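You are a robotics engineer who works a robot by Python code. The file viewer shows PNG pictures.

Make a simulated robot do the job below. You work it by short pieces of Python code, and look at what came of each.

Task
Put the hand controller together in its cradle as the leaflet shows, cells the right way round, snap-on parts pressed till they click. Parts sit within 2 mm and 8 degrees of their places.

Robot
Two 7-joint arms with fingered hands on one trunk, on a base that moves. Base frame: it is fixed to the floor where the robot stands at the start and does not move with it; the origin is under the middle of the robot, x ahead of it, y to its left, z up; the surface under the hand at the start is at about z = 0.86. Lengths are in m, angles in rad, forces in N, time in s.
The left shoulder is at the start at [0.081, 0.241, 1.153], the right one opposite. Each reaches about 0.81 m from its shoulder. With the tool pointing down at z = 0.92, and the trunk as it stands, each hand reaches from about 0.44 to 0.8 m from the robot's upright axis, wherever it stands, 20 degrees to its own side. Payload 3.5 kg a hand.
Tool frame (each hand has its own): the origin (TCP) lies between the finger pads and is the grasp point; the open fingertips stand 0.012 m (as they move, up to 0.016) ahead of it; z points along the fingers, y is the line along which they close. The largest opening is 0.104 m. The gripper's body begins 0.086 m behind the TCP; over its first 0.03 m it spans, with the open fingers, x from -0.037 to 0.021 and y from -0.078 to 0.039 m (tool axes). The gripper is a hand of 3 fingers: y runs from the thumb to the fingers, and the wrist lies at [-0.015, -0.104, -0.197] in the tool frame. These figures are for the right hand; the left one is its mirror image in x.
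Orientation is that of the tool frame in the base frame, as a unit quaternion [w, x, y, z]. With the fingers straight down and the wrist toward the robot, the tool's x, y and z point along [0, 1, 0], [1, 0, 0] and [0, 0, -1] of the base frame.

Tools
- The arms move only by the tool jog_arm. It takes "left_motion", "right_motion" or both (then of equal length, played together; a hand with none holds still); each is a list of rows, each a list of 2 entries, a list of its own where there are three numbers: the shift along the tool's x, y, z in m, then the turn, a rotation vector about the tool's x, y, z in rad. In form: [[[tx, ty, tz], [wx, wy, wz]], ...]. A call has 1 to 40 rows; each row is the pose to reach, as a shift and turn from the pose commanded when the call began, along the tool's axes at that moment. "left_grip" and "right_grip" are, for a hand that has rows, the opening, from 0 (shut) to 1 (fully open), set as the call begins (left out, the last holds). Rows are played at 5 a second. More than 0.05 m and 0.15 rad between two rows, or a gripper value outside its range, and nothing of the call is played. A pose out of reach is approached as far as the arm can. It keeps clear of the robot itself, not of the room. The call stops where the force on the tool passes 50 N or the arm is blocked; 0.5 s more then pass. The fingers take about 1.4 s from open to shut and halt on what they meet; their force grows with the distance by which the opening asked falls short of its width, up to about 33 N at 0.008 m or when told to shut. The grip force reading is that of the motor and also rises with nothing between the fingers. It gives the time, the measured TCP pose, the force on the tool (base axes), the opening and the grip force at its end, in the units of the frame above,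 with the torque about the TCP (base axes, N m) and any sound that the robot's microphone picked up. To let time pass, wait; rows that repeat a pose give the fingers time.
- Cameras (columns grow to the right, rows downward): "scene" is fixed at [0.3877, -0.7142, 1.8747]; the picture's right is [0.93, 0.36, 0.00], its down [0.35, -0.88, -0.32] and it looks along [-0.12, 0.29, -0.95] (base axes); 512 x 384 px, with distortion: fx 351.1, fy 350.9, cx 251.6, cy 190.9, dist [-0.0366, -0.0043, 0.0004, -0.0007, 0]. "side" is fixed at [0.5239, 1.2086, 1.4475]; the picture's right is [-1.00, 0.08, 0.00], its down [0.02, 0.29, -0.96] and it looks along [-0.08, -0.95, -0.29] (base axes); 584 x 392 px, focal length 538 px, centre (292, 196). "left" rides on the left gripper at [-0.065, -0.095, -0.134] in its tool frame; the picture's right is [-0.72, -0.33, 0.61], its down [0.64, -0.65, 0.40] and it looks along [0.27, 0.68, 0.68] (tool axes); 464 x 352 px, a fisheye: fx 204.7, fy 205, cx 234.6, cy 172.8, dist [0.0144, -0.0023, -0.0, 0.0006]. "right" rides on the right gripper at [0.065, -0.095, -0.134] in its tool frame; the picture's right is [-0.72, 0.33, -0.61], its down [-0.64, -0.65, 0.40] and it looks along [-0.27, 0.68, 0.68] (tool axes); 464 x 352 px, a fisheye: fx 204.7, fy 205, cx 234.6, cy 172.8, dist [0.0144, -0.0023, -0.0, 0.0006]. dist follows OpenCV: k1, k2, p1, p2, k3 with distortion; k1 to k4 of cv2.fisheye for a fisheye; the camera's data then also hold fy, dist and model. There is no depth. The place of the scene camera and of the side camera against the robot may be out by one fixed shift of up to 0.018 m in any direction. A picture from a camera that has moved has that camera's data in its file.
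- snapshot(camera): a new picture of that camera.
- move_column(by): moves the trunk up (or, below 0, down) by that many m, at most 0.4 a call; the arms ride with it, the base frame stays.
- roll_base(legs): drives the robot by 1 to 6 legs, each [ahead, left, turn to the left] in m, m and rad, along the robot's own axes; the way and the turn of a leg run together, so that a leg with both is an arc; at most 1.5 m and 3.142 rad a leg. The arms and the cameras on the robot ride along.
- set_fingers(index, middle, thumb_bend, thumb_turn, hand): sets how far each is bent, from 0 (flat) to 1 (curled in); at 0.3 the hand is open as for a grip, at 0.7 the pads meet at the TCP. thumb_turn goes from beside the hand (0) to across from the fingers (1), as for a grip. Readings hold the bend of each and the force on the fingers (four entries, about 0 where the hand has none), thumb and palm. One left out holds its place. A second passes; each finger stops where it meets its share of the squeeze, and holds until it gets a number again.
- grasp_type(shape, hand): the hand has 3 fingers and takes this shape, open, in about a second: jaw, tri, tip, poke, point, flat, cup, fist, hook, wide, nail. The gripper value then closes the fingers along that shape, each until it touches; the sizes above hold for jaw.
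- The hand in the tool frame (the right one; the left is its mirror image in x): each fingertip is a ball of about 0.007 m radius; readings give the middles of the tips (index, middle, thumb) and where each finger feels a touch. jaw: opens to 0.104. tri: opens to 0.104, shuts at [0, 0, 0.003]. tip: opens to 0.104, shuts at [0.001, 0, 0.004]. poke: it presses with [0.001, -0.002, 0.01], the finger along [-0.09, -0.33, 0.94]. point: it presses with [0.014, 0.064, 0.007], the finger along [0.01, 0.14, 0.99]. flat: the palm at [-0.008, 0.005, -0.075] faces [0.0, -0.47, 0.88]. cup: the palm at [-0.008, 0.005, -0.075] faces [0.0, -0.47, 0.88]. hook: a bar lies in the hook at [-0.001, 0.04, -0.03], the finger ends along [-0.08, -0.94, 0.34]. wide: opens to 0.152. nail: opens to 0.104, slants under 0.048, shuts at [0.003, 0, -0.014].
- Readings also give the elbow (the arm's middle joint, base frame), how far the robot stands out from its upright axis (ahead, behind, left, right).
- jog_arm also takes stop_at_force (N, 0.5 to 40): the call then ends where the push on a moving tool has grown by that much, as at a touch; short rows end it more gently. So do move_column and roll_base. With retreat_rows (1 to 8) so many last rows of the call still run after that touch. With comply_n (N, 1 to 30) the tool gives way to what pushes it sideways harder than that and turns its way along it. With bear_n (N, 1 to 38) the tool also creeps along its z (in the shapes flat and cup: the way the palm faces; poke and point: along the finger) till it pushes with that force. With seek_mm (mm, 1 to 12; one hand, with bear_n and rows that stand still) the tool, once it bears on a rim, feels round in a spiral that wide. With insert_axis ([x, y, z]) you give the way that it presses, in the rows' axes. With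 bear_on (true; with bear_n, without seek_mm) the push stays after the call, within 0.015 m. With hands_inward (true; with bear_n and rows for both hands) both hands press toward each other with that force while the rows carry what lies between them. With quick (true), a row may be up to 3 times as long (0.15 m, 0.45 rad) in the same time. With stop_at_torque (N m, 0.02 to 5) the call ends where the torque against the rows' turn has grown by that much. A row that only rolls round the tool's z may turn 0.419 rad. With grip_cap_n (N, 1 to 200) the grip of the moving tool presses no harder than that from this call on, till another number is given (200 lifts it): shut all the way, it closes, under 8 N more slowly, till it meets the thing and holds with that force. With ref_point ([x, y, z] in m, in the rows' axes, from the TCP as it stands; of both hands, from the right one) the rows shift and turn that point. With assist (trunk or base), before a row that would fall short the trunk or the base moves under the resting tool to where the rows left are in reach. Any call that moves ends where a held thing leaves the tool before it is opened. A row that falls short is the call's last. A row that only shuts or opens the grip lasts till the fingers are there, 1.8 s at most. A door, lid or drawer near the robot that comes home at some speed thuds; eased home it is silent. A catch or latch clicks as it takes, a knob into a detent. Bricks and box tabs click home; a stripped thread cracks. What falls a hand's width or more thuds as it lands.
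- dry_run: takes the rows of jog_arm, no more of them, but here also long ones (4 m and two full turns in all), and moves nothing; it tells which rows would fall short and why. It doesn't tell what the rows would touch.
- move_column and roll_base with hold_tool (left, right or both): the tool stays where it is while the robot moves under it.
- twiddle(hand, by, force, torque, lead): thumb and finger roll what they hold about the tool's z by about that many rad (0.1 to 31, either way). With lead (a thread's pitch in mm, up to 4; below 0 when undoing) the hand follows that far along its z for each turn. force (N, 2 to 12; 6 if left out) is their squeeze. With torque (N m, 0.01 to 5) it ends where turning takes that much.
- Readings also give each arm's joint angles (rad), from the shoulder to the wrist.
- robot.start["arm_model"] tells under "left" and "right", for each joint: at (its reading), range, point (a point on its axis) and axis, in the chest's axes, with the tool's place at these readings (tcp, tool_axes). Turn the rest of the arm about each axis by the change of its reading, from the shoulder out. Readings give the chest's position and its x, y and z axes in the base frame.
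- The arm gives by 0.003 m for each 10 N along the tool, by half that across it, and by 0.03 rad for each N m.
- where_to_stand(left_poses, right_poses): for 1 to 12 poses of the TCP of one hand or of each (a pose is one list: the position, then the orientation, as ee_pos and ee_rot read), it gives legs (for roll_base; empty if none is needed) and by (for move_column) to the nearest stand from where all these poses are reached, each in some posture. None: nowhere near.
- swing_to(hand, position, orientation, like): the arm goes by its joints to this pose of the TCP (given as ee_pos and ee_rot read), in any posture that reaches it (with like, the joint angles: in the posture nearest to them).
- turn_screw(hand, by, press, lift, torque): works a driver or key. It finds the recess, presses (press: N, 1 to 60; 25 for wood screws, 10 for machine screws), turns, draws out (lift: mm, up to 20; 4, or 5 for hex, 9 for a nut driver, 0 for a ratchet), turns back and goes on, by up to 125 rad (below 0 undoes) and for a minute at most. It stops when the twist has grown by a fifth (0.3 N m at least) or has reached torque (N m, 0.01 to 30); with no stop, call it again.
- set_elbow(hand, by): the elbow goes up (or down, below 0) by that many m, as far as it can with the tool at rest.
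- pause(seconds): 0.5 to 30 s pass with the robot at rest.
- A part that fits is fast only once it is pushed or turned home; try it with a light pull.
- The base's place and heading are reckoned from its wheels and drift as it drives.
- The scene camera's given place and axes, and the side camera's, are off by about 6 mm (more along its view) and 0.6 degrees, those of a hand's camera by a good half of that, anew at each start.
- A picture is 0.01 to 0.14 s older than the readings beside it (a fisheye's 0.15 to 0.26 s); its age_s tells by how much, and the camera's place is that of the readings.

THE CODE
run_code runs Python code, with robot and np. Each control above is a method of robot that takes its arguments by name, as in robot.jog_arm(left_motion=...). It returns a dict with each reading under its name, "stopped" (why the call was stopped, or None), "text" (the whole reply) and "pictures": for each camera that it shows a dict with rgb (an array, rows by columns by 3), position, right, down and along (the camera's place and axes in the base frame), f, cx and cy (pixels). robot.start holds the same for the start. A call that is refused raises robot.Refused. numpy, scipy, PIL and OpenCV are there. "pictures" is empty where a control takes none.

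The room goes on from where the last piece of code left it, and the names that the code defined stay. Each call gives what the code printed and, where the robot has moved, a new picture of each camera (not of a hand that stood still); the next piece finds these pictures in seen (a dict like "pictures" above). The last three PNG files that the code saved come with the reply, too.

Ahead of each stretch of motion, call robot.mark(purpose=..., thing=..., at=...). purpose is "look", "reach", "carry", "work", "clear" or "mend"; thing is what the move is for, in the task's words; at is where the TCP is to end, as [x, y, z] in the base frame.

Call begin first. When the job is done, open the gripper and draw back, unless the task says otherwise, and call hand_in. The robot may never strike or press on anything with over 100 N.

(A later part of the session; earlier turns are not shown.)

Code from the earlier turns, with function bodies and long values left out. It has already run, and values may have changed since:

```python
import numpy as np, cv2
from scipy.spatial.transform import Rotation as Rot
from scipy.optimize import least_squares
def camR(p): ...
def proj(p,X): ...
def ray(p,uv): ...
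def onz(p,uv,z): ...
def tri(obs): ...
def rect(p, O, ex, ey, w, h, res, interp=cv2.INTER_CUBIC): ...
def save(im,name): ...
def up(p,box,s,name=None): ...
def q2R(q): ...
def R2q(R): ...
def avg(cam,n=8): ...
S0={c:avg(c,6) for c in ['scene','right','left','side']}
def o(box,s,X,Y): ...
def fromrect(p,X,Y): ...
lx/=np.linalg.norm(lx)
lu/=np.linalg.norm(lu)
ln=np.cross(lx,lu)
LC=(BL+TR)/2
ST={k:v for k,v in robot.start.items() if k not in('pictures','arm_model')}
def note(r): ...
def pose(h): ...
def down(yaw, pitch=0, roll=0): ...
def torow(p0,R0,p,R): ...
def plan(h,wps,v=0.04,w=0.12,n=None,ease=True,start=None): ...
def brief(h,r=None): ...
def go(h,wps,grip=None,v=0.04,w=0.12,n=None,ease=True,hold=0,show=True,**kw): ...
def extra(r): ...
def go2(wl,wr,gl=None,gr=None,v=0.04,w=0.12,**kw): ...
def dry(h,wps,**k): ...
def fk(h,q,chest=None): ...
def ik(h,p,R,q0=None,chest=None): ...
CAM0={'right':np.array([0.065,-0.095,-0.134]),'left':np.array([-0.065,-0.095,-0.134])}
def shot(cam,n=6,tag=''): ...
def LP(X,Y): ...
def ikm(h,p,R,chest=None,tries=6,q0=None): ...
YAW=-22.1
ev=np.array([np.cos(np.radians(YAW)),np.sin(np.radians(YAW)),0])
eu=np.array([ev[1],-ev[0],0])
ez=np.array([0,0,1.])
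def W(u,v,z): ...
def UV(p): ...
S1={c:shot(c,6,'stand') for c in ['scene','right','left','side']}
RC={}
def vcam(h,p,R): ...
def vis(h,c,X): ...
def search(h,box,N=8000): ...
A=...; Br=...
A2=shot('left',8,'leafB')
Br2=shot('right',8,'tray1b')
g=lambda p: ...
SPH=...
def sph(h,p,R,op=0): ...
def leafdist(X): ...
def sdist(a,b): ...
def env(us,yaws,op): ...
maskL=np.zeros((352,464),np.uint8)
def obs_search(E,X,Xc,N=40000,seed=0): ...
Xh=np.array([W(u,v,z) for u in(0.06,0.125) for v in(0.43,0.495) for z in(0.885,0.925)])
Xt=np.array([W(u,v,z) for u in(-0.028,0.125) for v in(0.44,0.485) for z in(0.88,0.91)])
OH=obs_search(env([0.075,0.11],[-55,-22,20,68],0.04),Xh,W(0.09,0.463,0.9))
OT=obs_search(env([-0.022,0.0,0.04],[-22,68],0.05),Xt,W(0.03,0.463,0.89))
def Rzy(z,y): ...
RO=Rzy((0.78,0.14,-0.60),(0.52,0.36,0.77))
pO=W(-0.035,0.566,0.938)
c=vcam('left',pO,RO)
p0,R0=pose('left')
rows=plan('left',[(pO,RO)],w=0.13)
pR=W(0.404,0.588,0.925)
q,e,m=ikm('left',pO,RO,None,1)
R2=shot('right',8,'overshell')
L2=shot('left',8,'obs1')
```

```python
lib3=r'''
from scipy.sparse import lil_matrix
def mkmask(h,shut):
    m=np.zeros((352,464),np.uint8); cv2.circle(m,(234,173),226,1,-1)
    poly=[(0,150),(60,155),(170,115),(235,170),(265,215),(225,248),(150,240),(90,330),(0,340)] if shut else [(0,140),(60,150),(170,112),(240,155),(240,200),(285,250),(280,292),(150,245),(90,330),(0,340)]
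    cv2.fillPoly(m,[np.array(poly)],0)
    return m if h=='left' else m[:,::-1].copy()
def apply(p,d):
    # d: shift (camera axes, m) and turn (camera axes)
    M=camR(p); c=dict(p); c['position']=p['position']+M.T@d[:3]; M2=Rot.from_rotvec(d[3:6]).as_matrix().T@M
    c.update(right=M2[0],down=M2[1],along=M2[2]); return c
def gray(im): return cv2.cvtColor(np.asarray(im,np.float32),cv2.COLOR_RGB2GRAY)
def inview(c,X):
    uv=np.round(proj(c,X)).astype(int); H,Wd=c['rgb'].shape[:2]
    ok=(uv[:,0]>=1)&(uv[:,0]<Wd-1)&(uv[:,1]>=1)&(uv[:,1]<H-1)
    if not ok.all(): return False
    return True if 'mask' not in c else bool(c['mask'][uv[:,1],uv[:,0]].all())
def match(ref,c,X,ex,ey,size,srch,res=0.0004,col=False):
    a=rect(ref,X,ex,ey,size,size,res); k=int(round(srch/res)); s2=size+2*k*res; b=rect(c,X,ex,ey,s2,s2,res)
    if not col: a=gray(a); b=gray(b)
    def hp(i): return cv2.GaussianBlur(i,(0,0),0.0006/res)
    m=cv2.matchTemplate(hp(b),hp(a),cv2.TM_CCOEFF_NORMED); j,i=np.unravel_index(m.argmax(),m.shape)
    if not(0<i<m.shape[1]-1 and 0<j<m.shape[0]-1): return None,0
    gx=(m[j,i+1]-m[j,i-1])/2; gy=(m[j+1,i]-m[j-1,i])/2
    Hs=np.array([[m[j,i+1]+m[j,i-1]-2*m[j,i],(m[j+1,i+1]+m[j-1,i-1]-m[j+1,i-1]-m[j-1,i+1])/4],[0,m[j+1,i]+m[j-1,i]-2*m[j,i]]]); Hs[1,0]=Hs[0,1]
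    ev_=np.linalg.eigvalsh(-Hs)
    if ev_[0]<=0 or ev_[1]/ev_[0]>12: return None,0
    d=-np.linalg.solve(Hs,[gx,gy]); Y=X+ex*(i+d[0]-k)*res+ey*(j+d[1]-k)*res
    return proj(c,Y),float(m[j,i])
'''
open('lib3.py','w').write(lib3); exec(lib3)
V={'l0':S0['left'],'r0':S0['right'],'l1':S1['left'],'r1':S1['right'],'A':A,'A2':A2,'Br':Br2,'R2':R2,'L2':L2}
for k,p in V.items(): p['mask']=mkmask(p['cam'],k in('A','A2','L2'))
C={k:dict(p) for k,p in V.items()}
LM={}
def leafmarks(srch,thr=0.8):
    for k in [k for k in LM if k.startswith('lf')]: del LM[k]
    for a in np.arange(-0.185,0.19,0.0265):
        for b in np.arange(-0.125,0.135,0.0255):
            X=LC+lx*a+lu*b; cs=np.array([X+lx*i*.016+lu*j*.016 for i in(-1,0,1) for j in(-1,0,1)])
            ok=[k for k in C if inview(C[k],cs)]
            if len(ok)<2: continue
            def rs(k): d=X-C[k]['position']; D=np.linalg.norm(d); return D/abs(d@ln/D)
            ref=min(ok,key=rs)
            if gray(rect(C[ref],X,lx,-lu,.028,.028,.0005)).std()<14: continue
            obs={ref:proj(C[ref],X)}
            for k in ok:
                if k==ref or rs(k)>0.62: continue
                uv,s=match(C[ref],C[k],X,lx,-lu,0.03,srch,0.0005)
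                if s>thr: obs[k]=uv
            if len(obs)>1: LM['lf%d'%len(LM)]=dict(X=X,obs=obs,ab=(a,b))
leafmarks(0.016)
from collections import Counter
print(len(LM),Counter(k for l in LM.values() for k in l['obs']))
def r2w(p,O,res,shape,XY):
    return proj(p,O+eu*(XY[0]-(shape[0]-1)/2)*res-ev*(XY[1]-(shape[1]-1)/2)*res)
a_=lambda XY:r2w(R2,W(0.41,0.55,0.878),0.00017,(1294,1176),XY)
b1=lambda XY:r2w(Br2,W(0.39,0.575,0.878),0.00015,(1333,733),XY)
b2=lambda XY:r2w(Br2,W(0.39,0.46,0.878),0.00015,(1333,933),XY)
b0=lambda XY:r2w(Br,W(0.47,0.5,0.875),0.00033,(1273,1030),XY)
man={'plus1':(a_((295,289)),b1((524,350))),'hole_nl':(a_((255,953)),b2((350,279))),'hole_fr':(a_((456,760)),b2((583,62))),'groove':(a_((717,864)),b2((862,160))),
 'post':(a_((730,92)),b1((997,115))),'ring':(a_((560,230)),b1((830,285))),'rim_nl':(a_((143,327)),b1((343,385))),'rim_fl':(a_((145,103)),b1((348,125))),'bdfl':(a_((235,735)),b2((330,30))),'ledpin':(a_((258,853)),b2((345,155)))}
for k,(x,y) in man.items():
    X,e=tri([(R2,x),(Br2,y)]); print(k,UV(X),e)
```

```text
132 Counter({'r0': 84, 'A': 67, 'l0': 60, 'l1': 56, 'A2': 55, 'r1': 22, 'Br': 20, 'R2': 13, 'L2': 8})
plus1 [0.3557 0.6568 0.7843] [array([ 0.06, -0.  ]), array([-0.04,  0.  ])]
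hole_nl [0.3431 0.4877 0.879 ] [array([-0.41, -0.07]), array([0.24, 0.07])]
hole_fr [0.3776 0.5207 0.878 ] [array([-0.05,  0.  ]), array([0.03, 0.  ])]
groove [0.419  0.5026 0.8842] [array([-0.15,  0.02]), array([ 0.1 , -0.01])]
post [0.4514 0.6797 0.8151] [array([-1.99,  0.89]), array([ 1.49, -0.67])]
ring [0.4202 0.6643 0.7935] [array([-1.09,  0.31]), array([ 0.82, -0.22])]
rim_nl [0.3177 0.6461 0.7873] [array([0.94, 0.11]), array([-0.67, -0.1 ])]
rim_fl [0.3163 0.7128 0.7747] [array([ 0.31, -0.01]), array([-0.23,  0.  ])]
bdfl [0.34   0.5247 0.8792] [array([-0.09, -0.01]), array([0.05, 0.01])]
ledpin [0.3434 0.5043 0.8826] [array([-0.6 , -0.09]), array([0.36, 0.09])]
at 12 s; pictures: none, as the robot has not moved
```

```python
lib4=r'''
def ba(V,LM,free=None,prior_t=0.0006,prior_r=0.0012,extra_res=None,verbose=True):
    vk=list(V); lk=list(LM); nv=len(vk); nl=len(lk)
    # x: left6 right6 drift3 views landmarks
    x0=np.r_[np.zeros(15+6*nv),np.array([LM[k]['X'] for k in lk]).ravel(),np.zeros(3)]
    ob={k:(np.array([i for i,l in enumerate(lk) if k in LM[l]['obs']],int),np.array([LM[l]['obs'][k] for l in lk if k in LM[l]['obs']]).reshape(-1,2),np.array([LM[l].get('sd',0.25) for l in lk if k in LM[l]['obs']])) for k in vk}
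    li=np.array([i for i,l in enumerate(lk) if l.startswith('lf')],int)
    def cams(x):
        out={}
        for j,k in enumerate(vk):
            p=V[k]; c=apply(p,x[15+6*j:21+6*j])
            if p['cam'] in('left','right'): c=apply(c,x[0:6] if p['cam']=='left' else x[6:12])
            if p['tag']=='start':
                Q=Rot.from_rotvec([0,0,x[14]]).as_matrix(); c['position']=Q@c['position']+[x[12],x[13],0]
                for a in('right','down','along'): c[a]=Q@c[a]
            out[k]=c
        return out
    def f(x):
        cs=cams(x); X=x[15+6*nv:-3].reshape(-1,3); r=[]
        for k in vk:
            i,uv,s=ob[k]
            if len(i): r.append(((proj(cs[k],X[i])-uv)/s[:,None]).ravel())
        d=X[li]-LC; r.append((d@ln-x[-3]-x[-2]*(d@lx)-x[-1]*(d@lu))/0.0002)
        r.append(x[:12]/np.tile([.003]*3+[.006]*3,2)); r.append(x[12:15]/[.004,.004,.015])
        r.append(x[15:15+6*nv]/np.tile([prior_t]*3+[prior_r]*3,nv))
        if extra_res: r.append(extra_res(x,cs,dict(zip(lk,X))))
        return np.concatenate(r)
    n=len(f(x0)); S=lil_matrix((n,len(x0)),dtype=int); r0=0
    for j,k in enumerate(vk):
        for i in ob[k][0]:
            S[r0:r0+2,:15]=1; S[r0:r0+2,15+6*j:21+6*j]=1; S[r0:r0+2,15+6*nv+3*i:18+6*nv+3*i]=1; r0+=2
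    nob=r0
    for i in li: S[r0,15+6*nv+3*i:18+6*nv+3*i]=1; S[r0,-3:]=1; r0+=1
    for i in range(15+6*nv): S[r0,i]=1; r0+=1
    if r0<n: S[r0:,:15+6*nv]=1
    from scipy.optimize._numdiff import approx_derivative, group_columns
    gr=group_columns(S); x=x0.copy()
    for it in range(10):
        r=f(x); J=approx_derivative(f,x,method='2-point',abs_step=1e-7,sparsity=(S,gr)).toarray()
        w=np.ones(n); w[:nob]=1/np.sqrt(1+(r[:nob]/2)**2) if it>2 else 1
        Jw=J*w[:,None]; Hh=Jw.T@Jw; x-=np.linalg.solve(Hh+1e-6*np.eye(len(x)),Jw.T@(r*w))
    r=f(x); sdv=np.sqrt(np.diag(np.linalg.inv(Hh+1e-6*np.eye(len(x)))))
    for i,l in enumerate(lk): LM[l]['X']=x[15+6*nv+3*i:18+6*nv+3*i].copy()
    if verbose:
        print('rms',np.sqrt(np.mean(r[:nob]**2)),'med',np.median(abs(r[:nob])))
        print('left ',x[:6]*1000,'+-',sdv[:6]*1000); print('right',x[6:12]*1000,'+-',sdv[6:12]*1000); print('drift',x[12:15]*1000,'plane',x[-3:])
        for j,k in enumerate(vk): print('  ',k,len(ob[k][0]),(x[15+6*j:21+6*j]*1000).round(2))
    return x,cams(x)
'''
open('lib4.py','w').write(lib4); exec(lib4)
x,C=ba(V,LM,verbose=False)
def replane(x):
    global LC,lx,lu,ln
    LC=LC+ln*x[-3]; a=lx+ln*x[-2]; b=lu+ln*x[-1]; ln=np.cross(a,b); ln/=np.linalg.norm(ln); lx=a/np.linalg.norm(a); lu=np.cross(ln,lx)
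replane(x); leafmarks(0.004); x,C=ba(V,LM,verbose=False); replane(x); leafmarks(0.003)
print(len(LM),Counter(k for l in LM.values() for k in l['obs']))
x,C=ba(V,LM)
CT=W(0.05,0.465,0.878)
ims=[rect(C[k],CT,eu,-ev,0.21,0.125,0.0003) for k in('l0','r0','l1','A','A2','L2')]
save(np.vstack([np.hstack(ims[i:i+2]) for i in(0,2,4)]),'a.png')
```

```text
128 Counter({'l0': 81, 'r0': 76, 'A': 72, 'A2': 60, 'l1': 49, 'Br': 18, 'r1': 13, 'R2': 11, 'L2': 10})
rms 0.21277844677951982 med 0.11082746604478189
left  [ 3.0267 -1.2775 -1.718  -9.1639  4.7547  5.3433] +- [1.2716 1.1577 0.8902 2.1139 1.753  2.4482]
right [ 2.8342  2.4318  3.3247 -8.1881 -2.8786 -3.386 ] +- [1.1183 1.3747 1.178  2.0561 1.9715 2.2306]
drift [ 0.9996 -1.3581 -7.6787] plane [-0.  0. -0.]
   l0 81 [ 0.12  0.06  0.51 -0.06 -0.71  0.09]
   r0 76 [ 0.04  0.2  -0.19 -0.35  0.01 -0.13]
   l1 49 [ 0.61  0.65  0.14 -1.11  0.87  0.37]
   r1 13 [-0.27  0.18 -0.02 -0.27 -0.47 -0.45]
   A 72 [ 0.66 -0.45 -0.51  0.64  0.37  0.61]
   A2 60 [-0.91 -0.04 -0.15 -0.46  0.05 -0.56]
   Br 18 [ 0.32 -0.06  0.1   0.08  0.28  0.34]
   R2 11 [ 0.02 -0.23  0.24  0.2   0.06  0.11]
   L2 10 [-0.37 -0.25 -0.06  0.61 -0.4  -0.3 ]
at 12 s; pictures: a.png
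```

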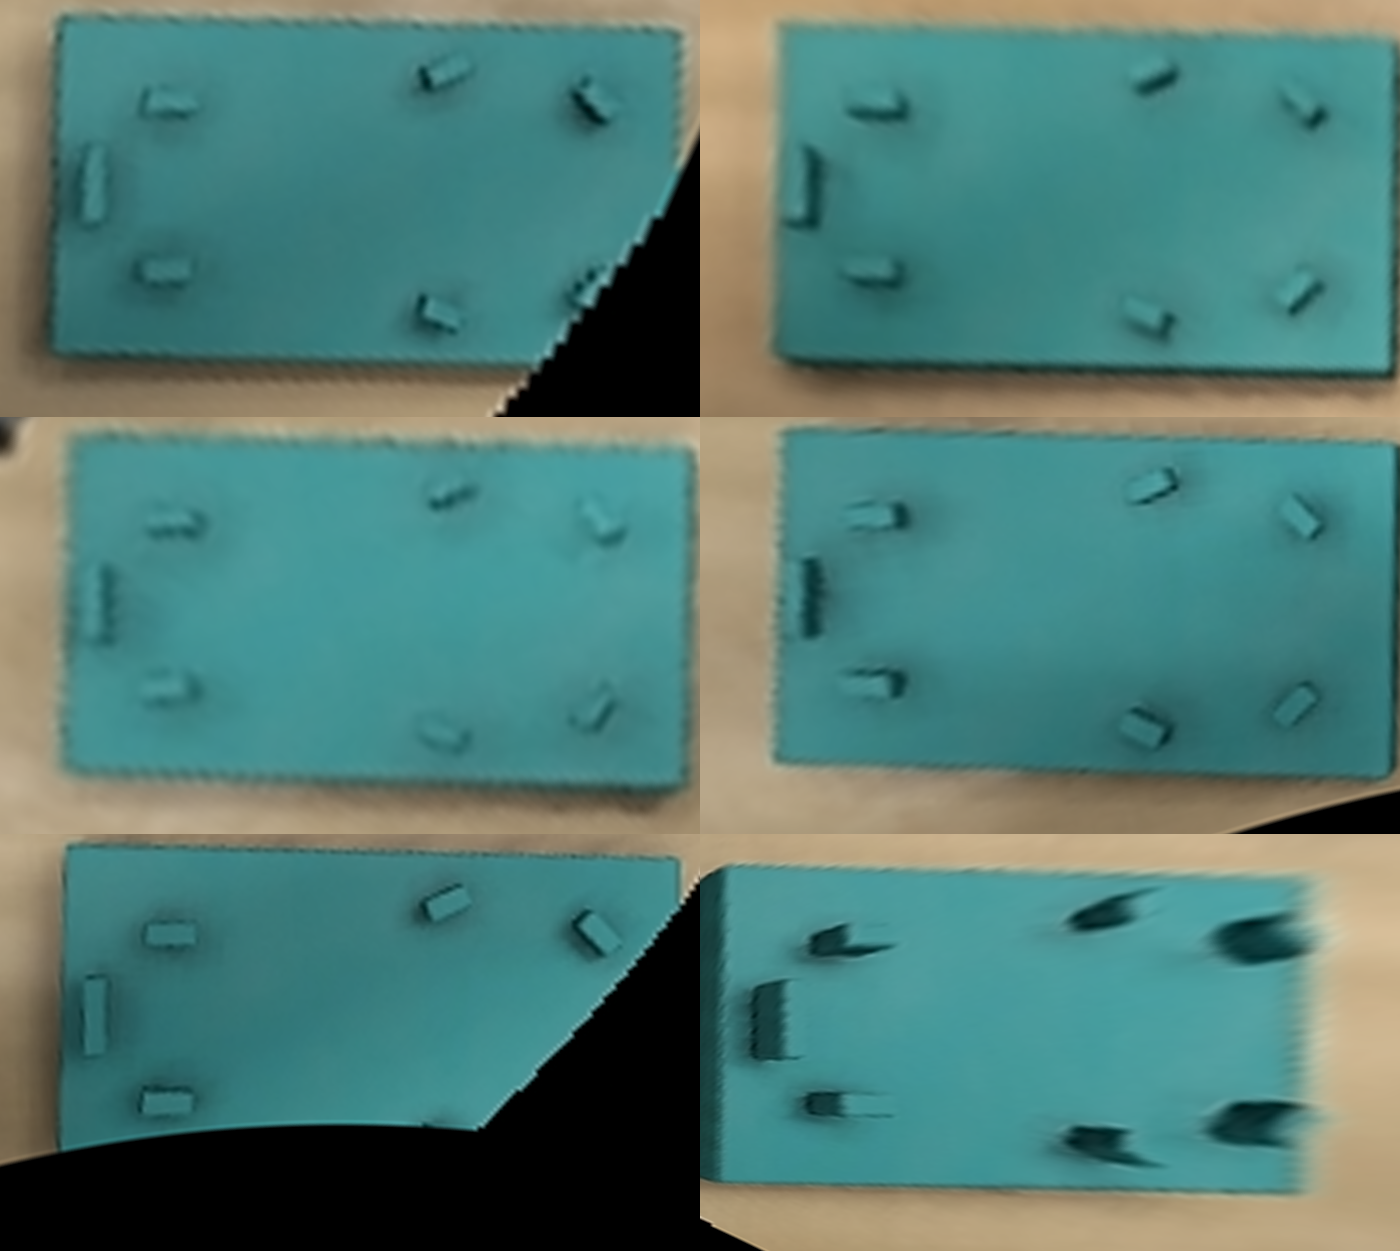

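```python
lib5=r'''
from scipy.ndimage import map_coordinates, gaussian_filter1d
def findedge(c,X,T,rng=2.0,sign=0,chan=None,alen=1.5):
    # X points, T tangents (3D); returns image points and normals of the strongest edge
    uv=proj(c,X); t=proj(c,X+T*1e-4)-uv; t/=np.linalg.norm(t,axis=1,keepdims=True); n=np.c_[-t[:,1],t[:,0]]
    s=np.arange(-rng-2,rng+2.01,0.1); al=np.linspace(-alen,alen,5)
    Q=uv[:,None,None]+s[None,:,None,None]*n[:,None,None]+al[None,None,:,None]*t[:,None,None]
    im=c['rgb'].astype(np.float32); ch=[im@np.array(chan,np.float32)] if chan is not None else [im[...,i] for i in range(3)]
    G=np.array([gaussian_filter1d(map_coordinates(a,[Q[...,1],Q[...,0]],order=1,mode='nearest').mean(2),4,axis=1,order=1)*10 for a in ch])
    g=np.sqrt((G**2).mean(0)) if sign==0 else sign*G.mean(0)
    g2=g.copy(); g2[:,abs(s)>rng]=-1e9; i=g2.argmax(1); st=g[np.arange(len(X)),i]
    off=np.zeros(len(X))
    for k in range(len(X)):
        w=np.maximum(g[k]-0.6*st[k],0)*(abs(s-s[i[k]])<1.3); off[k]=(w@s)/(w.sum()+1e-9)
    ok=abs(s[i])<rng-0.05
    if 'mask' in c:
        r=np.round(uv).astype(int); ins=(r[:,0]>1)&(r[:,0]<462)&(r[:,1]>1)&(r[:,1]<350); ins[ins]&=c['mask'][r[ins,1],r[ins,0]]>0; ok&=ins
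    return uv+n*off[:,None],n,st,ok
def seg(a,b,n=12,m=0.08):
    a=np.asarray(a,float); b=np.asarray(b,float); t=np.linspace(m,1-m,n)[:,None]; return a+(b-a)*t,np.tile((b-a)/np.linalg.norm(b-a),(n,1))
def circ(cn,r,a0=0,a1=360,n=24,ex=None,ey=None):
    ex=eu if ex is None else ex; ey=ev if ey is None else ey
    a=np.radians(np.linspace(a0,a1,n))[:,None]; return cn+r*(np.cos(a)*ex+np.sin(a)*ey),-np.sin(a)*ex+np.cos(a)*ey
def fitedges(model,x0,rngs=(3,1.5,1.2),minst=4,prior=None,verbose=True):
    # model(x) -> list of (cam, X, T, opts)
    x=np.array(x0,float); xp=x.copy()
    for rng in rngs:
        E=[findedge(c,X,T,rng,**o) for c,X,T,o in model(x)]
        def f(y):
            r=[(((proj(c,X)-e[0])*e[1]).sum(1))[e[3]&(e[2]>minst)] for (c,X,T,o),e in zip(model(y),E)]
            if prior is not None: r.append((y-xp)/np.array(prior)*0.3)
            return np.concatenate(r)
        s=least_squares(f,x,loss='soft_l1',f_scale=0.3,x_scale='jac',diff_step=None); x=s.x
    if verbose: print('fit',x,'n',len(s.fun),'rms px %.2f'%np.sqrt(np.mean(s.fun**2)))
    return x
def view(c,X,half,npx=600,upv=None):
    # upright pinhole picture centred on X, half = half width in m at X
    d=X-c['position']; D=np.linalg.norm(d); d=d/D; upv=ez if upv is None else upv
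    ex=np.cross(d,upv); ex/=np.linalg.norm(ex); ey=np.cross(d,ex)
    hw,hh=(half,half) if np.isscalar(half) else half; res=2*hw/npx
    im=rect(c,X,ex,ey,2*hw,2*hh,res,cv2.INTER_LANCZOS4)
    return dict(rgb=im,position=c['position'],right=ex,down=ey,along=d,f=D/res,cx=(im.shape[1]-1)/2,cy=(im.shape[0]-1)/2,src=c)
def draw(v,curves,col=(255,0,0),dots=False,im=None):
    im=np.ascontiguousarray(np.clip(v['rgb'],0,255).astype(np.uint8)) if im is None else im
    for X in curves:
        X=np.atleast_2d(X[0] if isinstance(X,tuple) else X); uv=proj(v,X)
        if dots or len(uv)==1:
            for a in uv: cv2.circle(im,tuple(np.round(a*16).astype(int)),24,col,-1,cv2.LINE_AA,4)
        else: cv2.polylines(im,[np.round(uv*16).astype(np.int32)],False,col,1,cv2.LINE_AA,4)
    return im
def topv(c,O,w,h,res,ex=None,ey=None):
    # picture rectified on a level plane, as a camera that can be drawn in
    ex=eu if ex is None else ex; ey=-ev if ey is None else ey
    im=rect(c,O,ex,ey,w,h,res,cv2.INTER_LANCZOS4); al=np.cross(ex,ey); d=O-c['position']; D=d@al
    return dict(rgb=im,position=c['position'],right=ex,down=ey,along=al,f=D/res,cx=(im.shape[1]-1)/2-(d@ex)/res,cy=(im.shape[0]-1)/2-(d@ey)/res,src=c)
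'''
open('lib5.py','w').write(lib5); exec(lib5)
crn={'FL':{'l0':(60,15),'r0':(79,24),'l1':(67,14),'A':(82,11),'A2':(68,10),'L2':(28,31)},'NL':{'l0':(55,353),'r0':(77,354),'l1':(62,352),'A':(75,345),'L2':(21,348)},'FR':{'l0':(682,31),'r0':(697,37),'l1':(695,33),'A':(697,24),'A2':(681,23),'L2':(610,45)},'NR':{'r0':(692,368),'l1':(688,362),'A':(690,362),'L2':(605,359)}}
for k,d in crn.items():
    X,e=tri([(C[v],r2w(C[v],CT,0.0003,(700,417),xy)) for v,xy in d.items()]); print(k,UV(X),np.round(e,1).tolist())
def frame(u,v,z,yaw):
    a=np.radians(yaw); ex=eu*np.cos(a)+ev*np.sin(a); ey=np.cross(ez,ex); O=W(u,v,z)
    return lambda x,y,h=0: O+ex*np.asarray(x)[...,None]+ey*np.asarray(y)[...,None]+ez*np.asarray(h)[...,None]
def crmodel(x,views=('l0','r0','l1','r1','A','A2','L2')):
    F=frame(*x[:4]); a,b=x[4]/2,x[5]/2; cs=[F(-a,-b),F(a,-b),F(a,b),F(-a,b)]; out=[]
    for k in views:
        for i in range(4):
            X,T=seg(cs[i],cs[(i+1)%4]); nrm=np.cross(T[0],ez)
            if (C[k]['position']-X[0])@nrm<0: out.append((C[k],X,T,{}))
            else: out.append((C[k],X-ez*x[6],T,dict(chan=(1,-.6,-.4))))
    return out
xc=fitedges(crmodel,[0.056,0.469,0.8715,-1.2,0.19,0.103,0.008],(4,2,1.5,1.2))
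save(np.vstack([draw(topv(C[k],W(xc[0],xc[1],xc[2]),0.22,0.12,0.0002),[m[1] for m in crmodel(xc,(k,))],dots=True) for k in('A','A2')]),'a.png')
for k in('hole_nl','hole_fr','groove','bdfl','ledpin'):
    X,e=tri([(C['R2'],man[k][0]),(C['Br'],man[k][1])]); print(k,UV(X),e)
```

```text
FL [-0.0365  0.5242  0.8714] [[-0.0, -0.0], [0.2, -0.1], [0.4, -0.1], [-0.0, 0.2], [-0.6, 0.2], [-0.8, 0.1]]
NL [-0.0383  0.4217  0.8713] [[-0.2, -0.2], [-0.7, -0.3], [0.3, -0.1], [0.2, 0.2], [-1.5, 0.3]]
FR [0.1529 0.5197 0.8712] [[-0.1, -0.2], [0.0, 0.2], [-0.3, -0.2], [0.1, 0.7], [-0.0, 0.7], [-0.3, 0.1]]
NR [0.151  0.4178 0.8718] [[-0.4, -0.0], [0.2, 0.4], [0.4, -0.7], [-0.5, -0.1]]
fit [ 0.056   0.4708  0.8708 -1.2504  0.1888  0.1037  0.0097] n 293 rms px 0.36
hole_nl [0.3483 0.4882 0.8752] [array([-0.17, -0.03]), array([0.1 , 0.03])]
hole_fr [0.3831 0.5214 0.8738] [array([-0.03,  0.  ]), array([0.02, 0.  ])]
groove [0.4248 0.503  0.8808] [array([-0.23,  0.03]), array([ 0.15, -0.01])]
bdfl [0.3451 0.5257 0.8746] [array([0.08, 0.01]), array([-0.05, -0.01])]
ledpin [0.3486 0.505  0.8785] [array([-0.4 , -0.06]), array([0.24, 0.06])]
at 12 s; pictures: a.png
```

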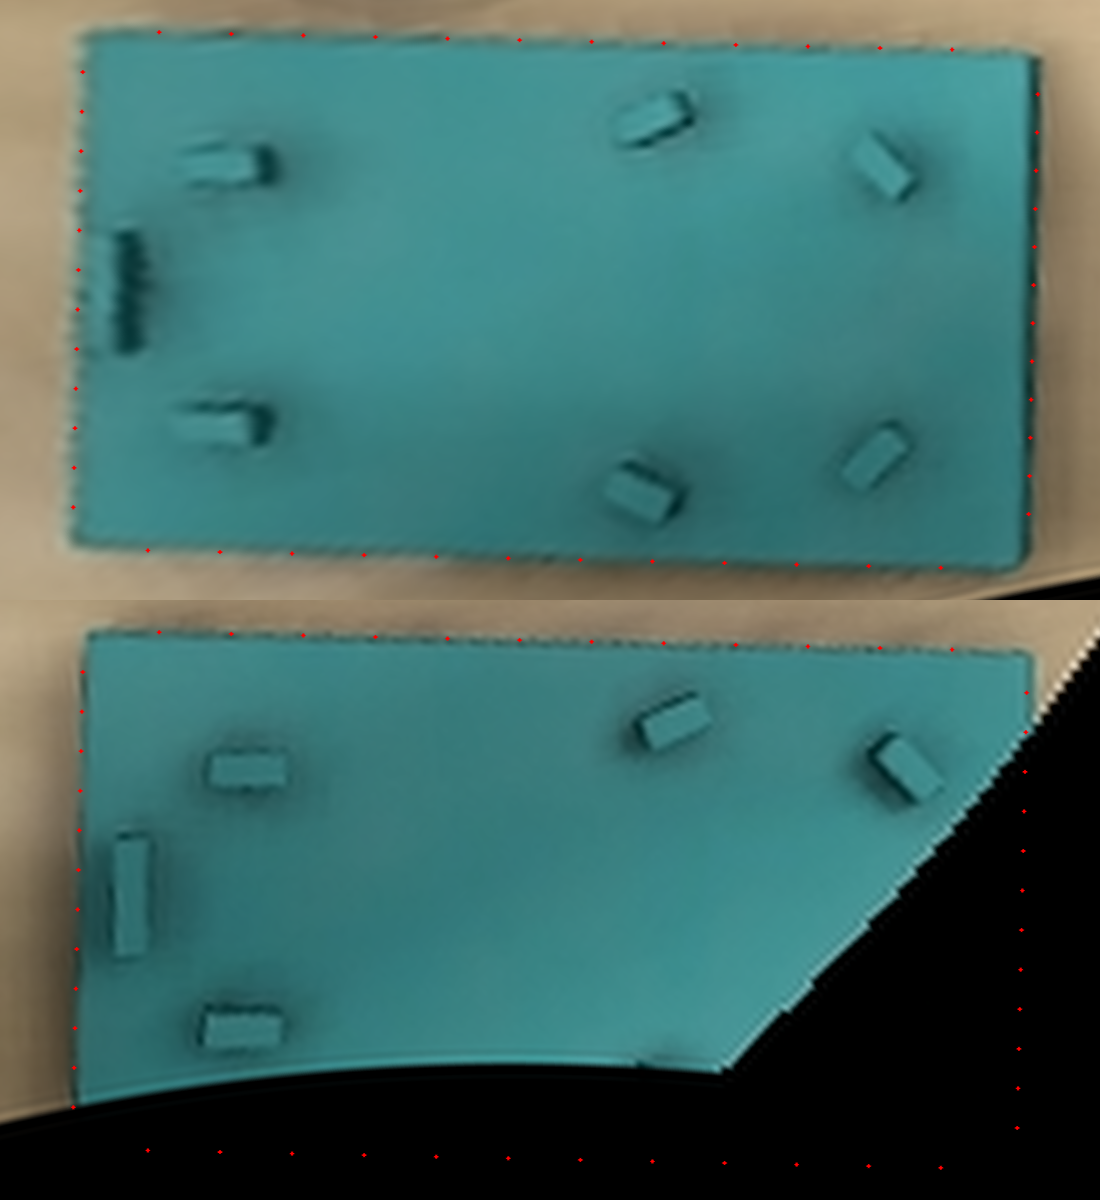

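```python
CT2=W(xc[0],xc[1],xc[2])
lug={'tail':((98,292),(131,294)),'far':((218,165),(247,170)),'near':((212,427),(243,431)),'FL':((650,117),(676,122)),'FR':((880,165),(909,166))}
for k,(a,b) in lug.items():
    X,e=tri([(C['A'],r2w(C['A'],CT2,0.0002,(1100,600),a)),(C['A2'],r2w(C['A2'],CT2,0.0002,(1100,600),b))]); print(k,UV(X),e)
for k,a in {'FL':(650,117),'FR':(880,165),'NR':(875,458),'NL':(637,495)}.items(): print(k,UV(onz(C['A'],r2w(C['A'],CT2,0.0002,(1100,600),a),0.876)))
DC={'left':x[0:6].copy(),'right':x[6:12].copy()}
# given camera in the tool frame, mean over the pictures
GT={}
for h in('left','right'):
    L=[p for p in V.values() if p['cam']==h]
    GT[h]=(np.mean([q2R(p['st'][h+'_ee_rot']).T@(p['position']-p['st'][h+'_ee_pos']) for p in L],0),Rot.from_matrix([camR(p)@q2R(p['st'][h+'_ee_rot']) for p in L]).mean().as_matrix())
    print(h,GT[h][0])
    for p in L: print('   ',(q2R(p['st'][h+'_ee_rot']).T@(p['position']-p['st'][h+'_ee_pos'])-CAM0[h])*1000, Rot.from_matrix((camR(p)@q2R(p['st'][h+'_ee_rot'])).T@GT[h][1]).as_rotvec()*1000)
def toolcam(p,d=None):
    h=p['cam']; c=dict(p); M=GT[h][1]; c.update(position=CAM0[h].copy(),right=M[0],down=M[1],along=M[2]); return apply(c,DC[h] if d is None else d)
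def ball(v,X,r):
    d=X-v['position']; d/=np.linalg.norm(d); a=np.cross(d,[1,0.1,0.2]); a/=np.linalg.norm(a); return circ(X,r,ex=a,ey=np.cross(d,a),n=40)[0]
ims=[]
for p in(S1['right'],R2):
    tc=toolcam(p); tips=np.array(p['st']['right_fingertips']); row=[]
    for cn in(tips[:2].mean(0),tips[2]):
        v=view(tc,cn,0.028,500,np.array([0,0,-1.])); row.append(draw(v,[ball(v,t,0.007) for t in tips]))
    ims.append(np.hstack(row))
save(np.vstack(ims),'a.png'); print(toolcam(R2)['position'],toolcam(L2)['position'])
```

```text
tail [-0.0262  0.4734  0.8793] [array([ 0.02, -0.05]), array([-0.02,  0.08])]
far [-0.0038  0.4976  0.8784] [array([-0.05,  0.13]), array([ 0.04, -0.19])]
near [-0.0045  0.447   0.8789] [array([-0.03,  0.05]), array([ 0.02, -0.08])]
FL [0.0797 0.5069 0.8776] [array([-0.05,  0.18]), array([ 0.03, -0.23])]
FR [0.1248 0.498  0.8783] [array([ 0.03, -0.11]), array([-0.01,  0.14])]
FL [0.0789 0.5072 0.876 ]
FR [0.124  0.4978 0.876 ]
NR [0.123  0.4404 0.876 ]
NL [0.0763 0.4331 0.876 ]
left [-0.0657 -0.094  -0.1346]
    [-1.5  0.4 -1.2] [-0.1902 -0.5363 -0.099 ]
    [-0.6759  1.4892 -0.2045] [-1.0692  0.2771  0.7112]
    [ 0.5291  1.0978 -1.4146] [3.9285 0.3058 0.6165]
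    [-2.2249  0.9628  0.2509] [-1.747   0.8122  1.039 ]
    [ 0.3967  0.9121 -0.2345] [-0.9221 -0.8588 -2.2677]
right [ 0.0661 -0.0945 -0.1326]
    [-0.0669  0.8917  1.5   ] [-0.04    1.2133 -0.7028]
    [1.8495 0.1646 1.0317] [ 0.015  -1.253  -0.0831]
    [1.7688 0.7674 1.4   ] [-1.1552 -0.566   0.6848]
    [0.8725 0.1883 1.5713] [1.1801 0.6057 0.1012]
[ 0.0605 -0.0934 -0.1325] [-0.0685 -0.0963 -0.1338]
at 12 s; pictures: a.png
```

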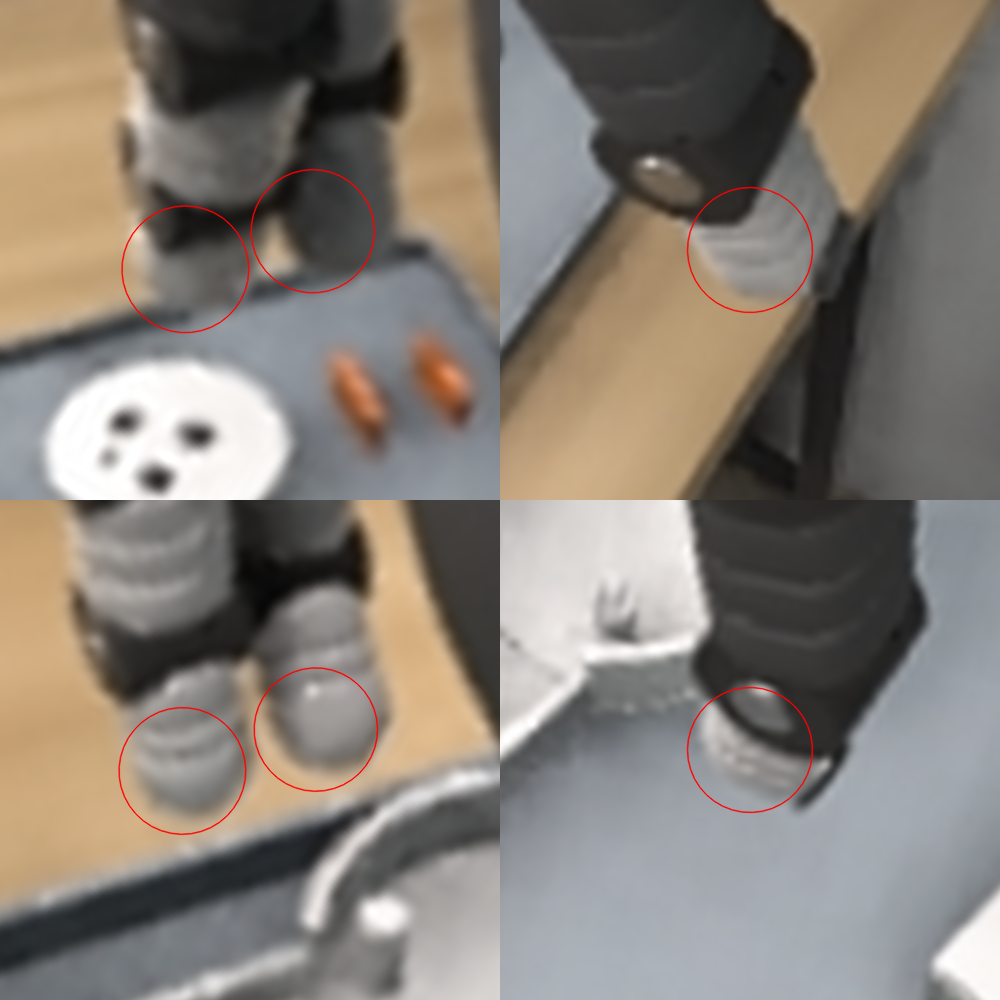

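```python
def cal(p):
    c=apply(p,DC[p['cam']]); return c
def toolcam(p,d=None):
    h=p['cam']; c=dict(p); M=GT[h][1]; c.update(position=GT[h][0].copy(),right=M[0],down=M[1],along=M[2]); return apply(c,DC[h] if d is None else d)
def toolpose(c):
    t=toolcam(c); R=camR(c).T@camR(t); return c['position']-R@t['position'],R
for k in('r1','Br','R2'): print(k,toolpose(C[k])[0]-V[k]['st']['right_ee_pos'])
v1=view(C['R2'],W(0.39,0.62,0.872),(0.085,0.045),1300)
v2=view(C['Br'],W(0.41,0.605,0.872),(0.1,0.05),1300)
save(np.vstack([v1['rgb'],v2['rgb']]),'a.png'); print(v1['rgb'].shape)
```

```text
r1 [-0.0003  0.0009  0.0001]
Br [0.0007 0.     0.0003]
R2 [-0.0001 -0.     -0.0004]
(688, 1300, 3)
at 12 s; pictures: a.png
```

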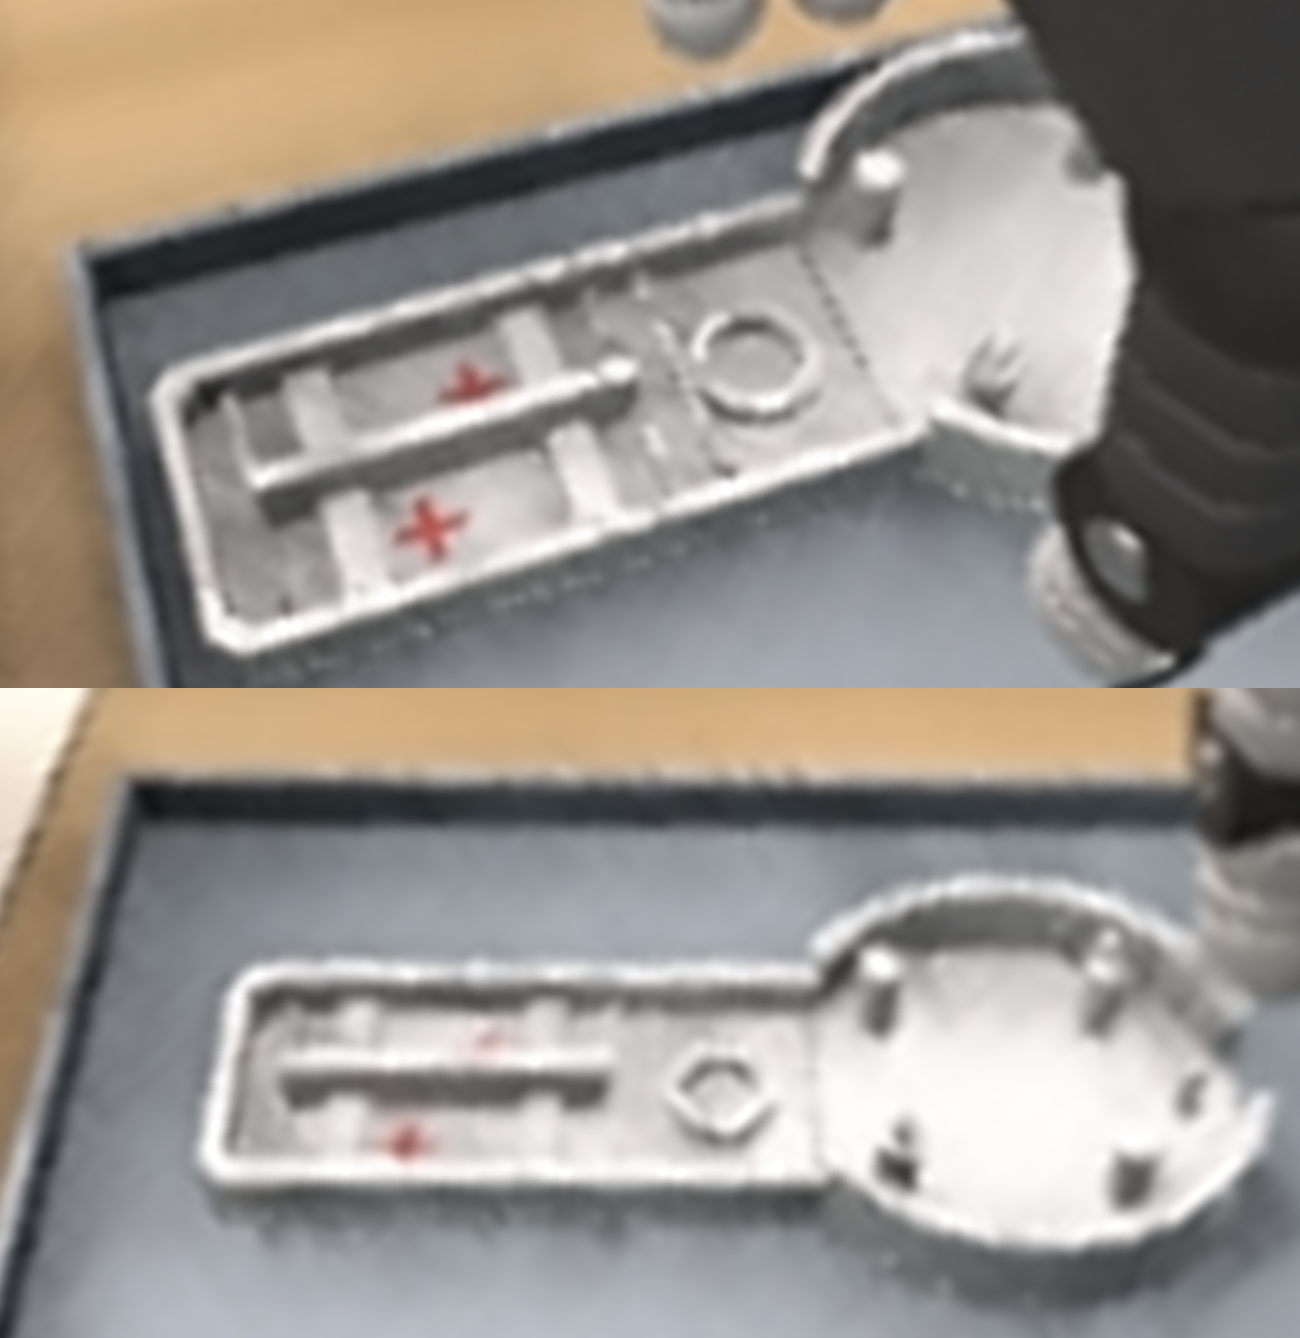

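```python
for k,a,b in[('top',(80,247),(127,88)),('floor',(105,301),(141,130))]:
    X,e=tri([(v1,a),(v2,b)]); print(k,UV(X),e)
X,e=tri([(C['Br'],b0((150,907))),(C['r0'],proj(S0['right'],np.array([0.42-(592-399.5)*.001,-0.42-(556-549.5)*.001,0.86])))]); print('tray NL top',UV(X),e)
zf=0.8635
for z in(0.862,0.8635,0.865):
    print(z,'near bottom',UV(onz(v1,[(500,603),(690,548),(270,672)],z)),'tray back',UV(onz(v1,[(450,213),(750,140)],z))[:,1])
for z in(0.872,0.874,0.876):
    print(z,'near rim',UV(onz(v1,[(490,572),(800,478),(260,648)],z))[:,1],'far rim',UV(onz(v1,[(400,302),(700,217)],z))[:,1],'tail',UV(onz(v1,[(178,520)],z))[:,0],'neck',UV(onz(v1,[(925,432),(800,197)],z))[:,0],'|old',UV(onz(v2,[(500,497),(500,275)],z))[:,1])
```

```text
top [0.3229 0.6583 0.8756] [array([-1.75,  3.44]), array([ 2.06, -2.24])]
floor [0.3242 0.6545 0.8688] [array([ 0.68, -1.17]), array([-0.78,  0.75])]
tray NL top [0.3155 0.3699 0.8741] [array([-0.23,  0.41]), array([ 0.22, -0.24])]
0.862 near bottom [[0.3613 0.5958 0.862 ]
 [0.3863 0.5949 0.862 ]
 [0.3323 0.5966 0.862 ]] tray back [0.6589 0.657 ]
0.8635 near bottom [[0.3612 0.5951 0.8635]
 [0.3859 0.5942 0.8635]
 [0.3324 0.5958 0.8635]] tray back [0.6576 0.6558]
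0.865 near bottom [[0.361  0.5943 0.865 ]
 [0.3856 0.5934 0.865 ]
 [0.3325 0.595  0.865 ]] tray back [0.6563 0.6545]
0.872 near rim [0.595  0.5943 0.5947] far rim [0.6379 0.6378] tail [0.327] neck [0.4178 0.4184] |old [0.5715 0.616 ]
0.874 near rim [0.5939 0.5932 0.5936] far rim [0.6363 0.6363] tail [0.3271] neck [0.417  0.4176] |old [0.5699 0.6141]
0.876 near rim [0.5928 0.5921 0.5926] far rim [0.6348 0.6347] tail [0.3273] neck [0.4162 0.4168] |old [0.5683 0.6121]
at 12 s; pictures: none, as the robot has not moved
```

```python
def WR(u,v,z,yaw=0,pitch=0,roll=0): return (W(u,v,z),down(YAW+yaw,pitch,roll))
def rp(h='right'):
    p,R=pose(h); print(h,'t',ST['t'],'uvz',UV(p),'yaw %.2f'%(np.degrees(np.arctan2(R[1,1],R[0,1]))-YAW),'tilt',UV(R[:,2])[:2],'F',UV(np.array(ST[h+'_wrist_force'])).round(1),'open',ST[h+'_opening'],'gf',ST[h+'_grasp_force'],'ff',ST[h+'_finger forces'],'stop',ST.get('stopped'))
brief=lambda h,r=None: rp(h)
def extra(r):
    for l in r['text'].split('\n'):
        k=l.split(':')[0]
        if not(k.startswith('left_') or k.startswith('right_') or 'joints allow' in k or k in('t','trunk travel left (down, up)','robot x, y, heading','stands out','chest position','chest axes')): print('   |',l)
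def cshot(h='right',tag='',n=6):
    p=shot(h,n,tag); m=np.zeros((352,464),np.uint8); cv2.circle(m,(234,173),226,1,-1); p['mask']=m; return cal(p)
def tipsW(c=None,h='right'):
    p,R=pose(h) if c is None else toolpose(c); st=ST if c is None else c['st']; return p+np.array(st[h+'_fingertips'])@R.T
robot.mark(purpose='reach',thing='lower shell',at=W(0.400,0.6164,0.876).tolist())
go('right',[WR(0.4005,0.614,0.905),WR(0.400,0.6164,0.891)],grip=0.47,v=0.015)
R3=cshot(); print(UV(toolpose(R3)[0])); print(UV(tipsW(R3)),ST['right_fingertips'])
v3=view(R3,W(0.385,0.62,0.872),(0.075,0.05),1200); tp=tipsW(R3)
save(draw(v3,[ball(v3,t,0.007) for t in tp]+[circ(t*[1,1,0]+[0,0,0.872],0.007) for t in tp]),'a.png')
```

```text
right t 14.0 uvz [0.3991 0.6161 0.89  ] yaw -0.08 tilt [ 0.0017 -0.0011] F [-1.1 -0.8 -0.6] open 0.0481 gf 0.0 ff [0.0, 0.0, 0.0, 0.0, 0.0, 0.0] stop None
[0.3994 0.6138 0.8903]
[[0.3932 0.645  0.8857]
 [0.4106 0.6445 0.8859]
 [0.3992 0.5824 0.8873]] [[0.0063, 0.0312, 0.0045], [-0.0111, 0.0308, 0.0042], [0.0001, -0.0314, 0.0032]]
at 14 s; pictures: scene, right, side, a.png
```

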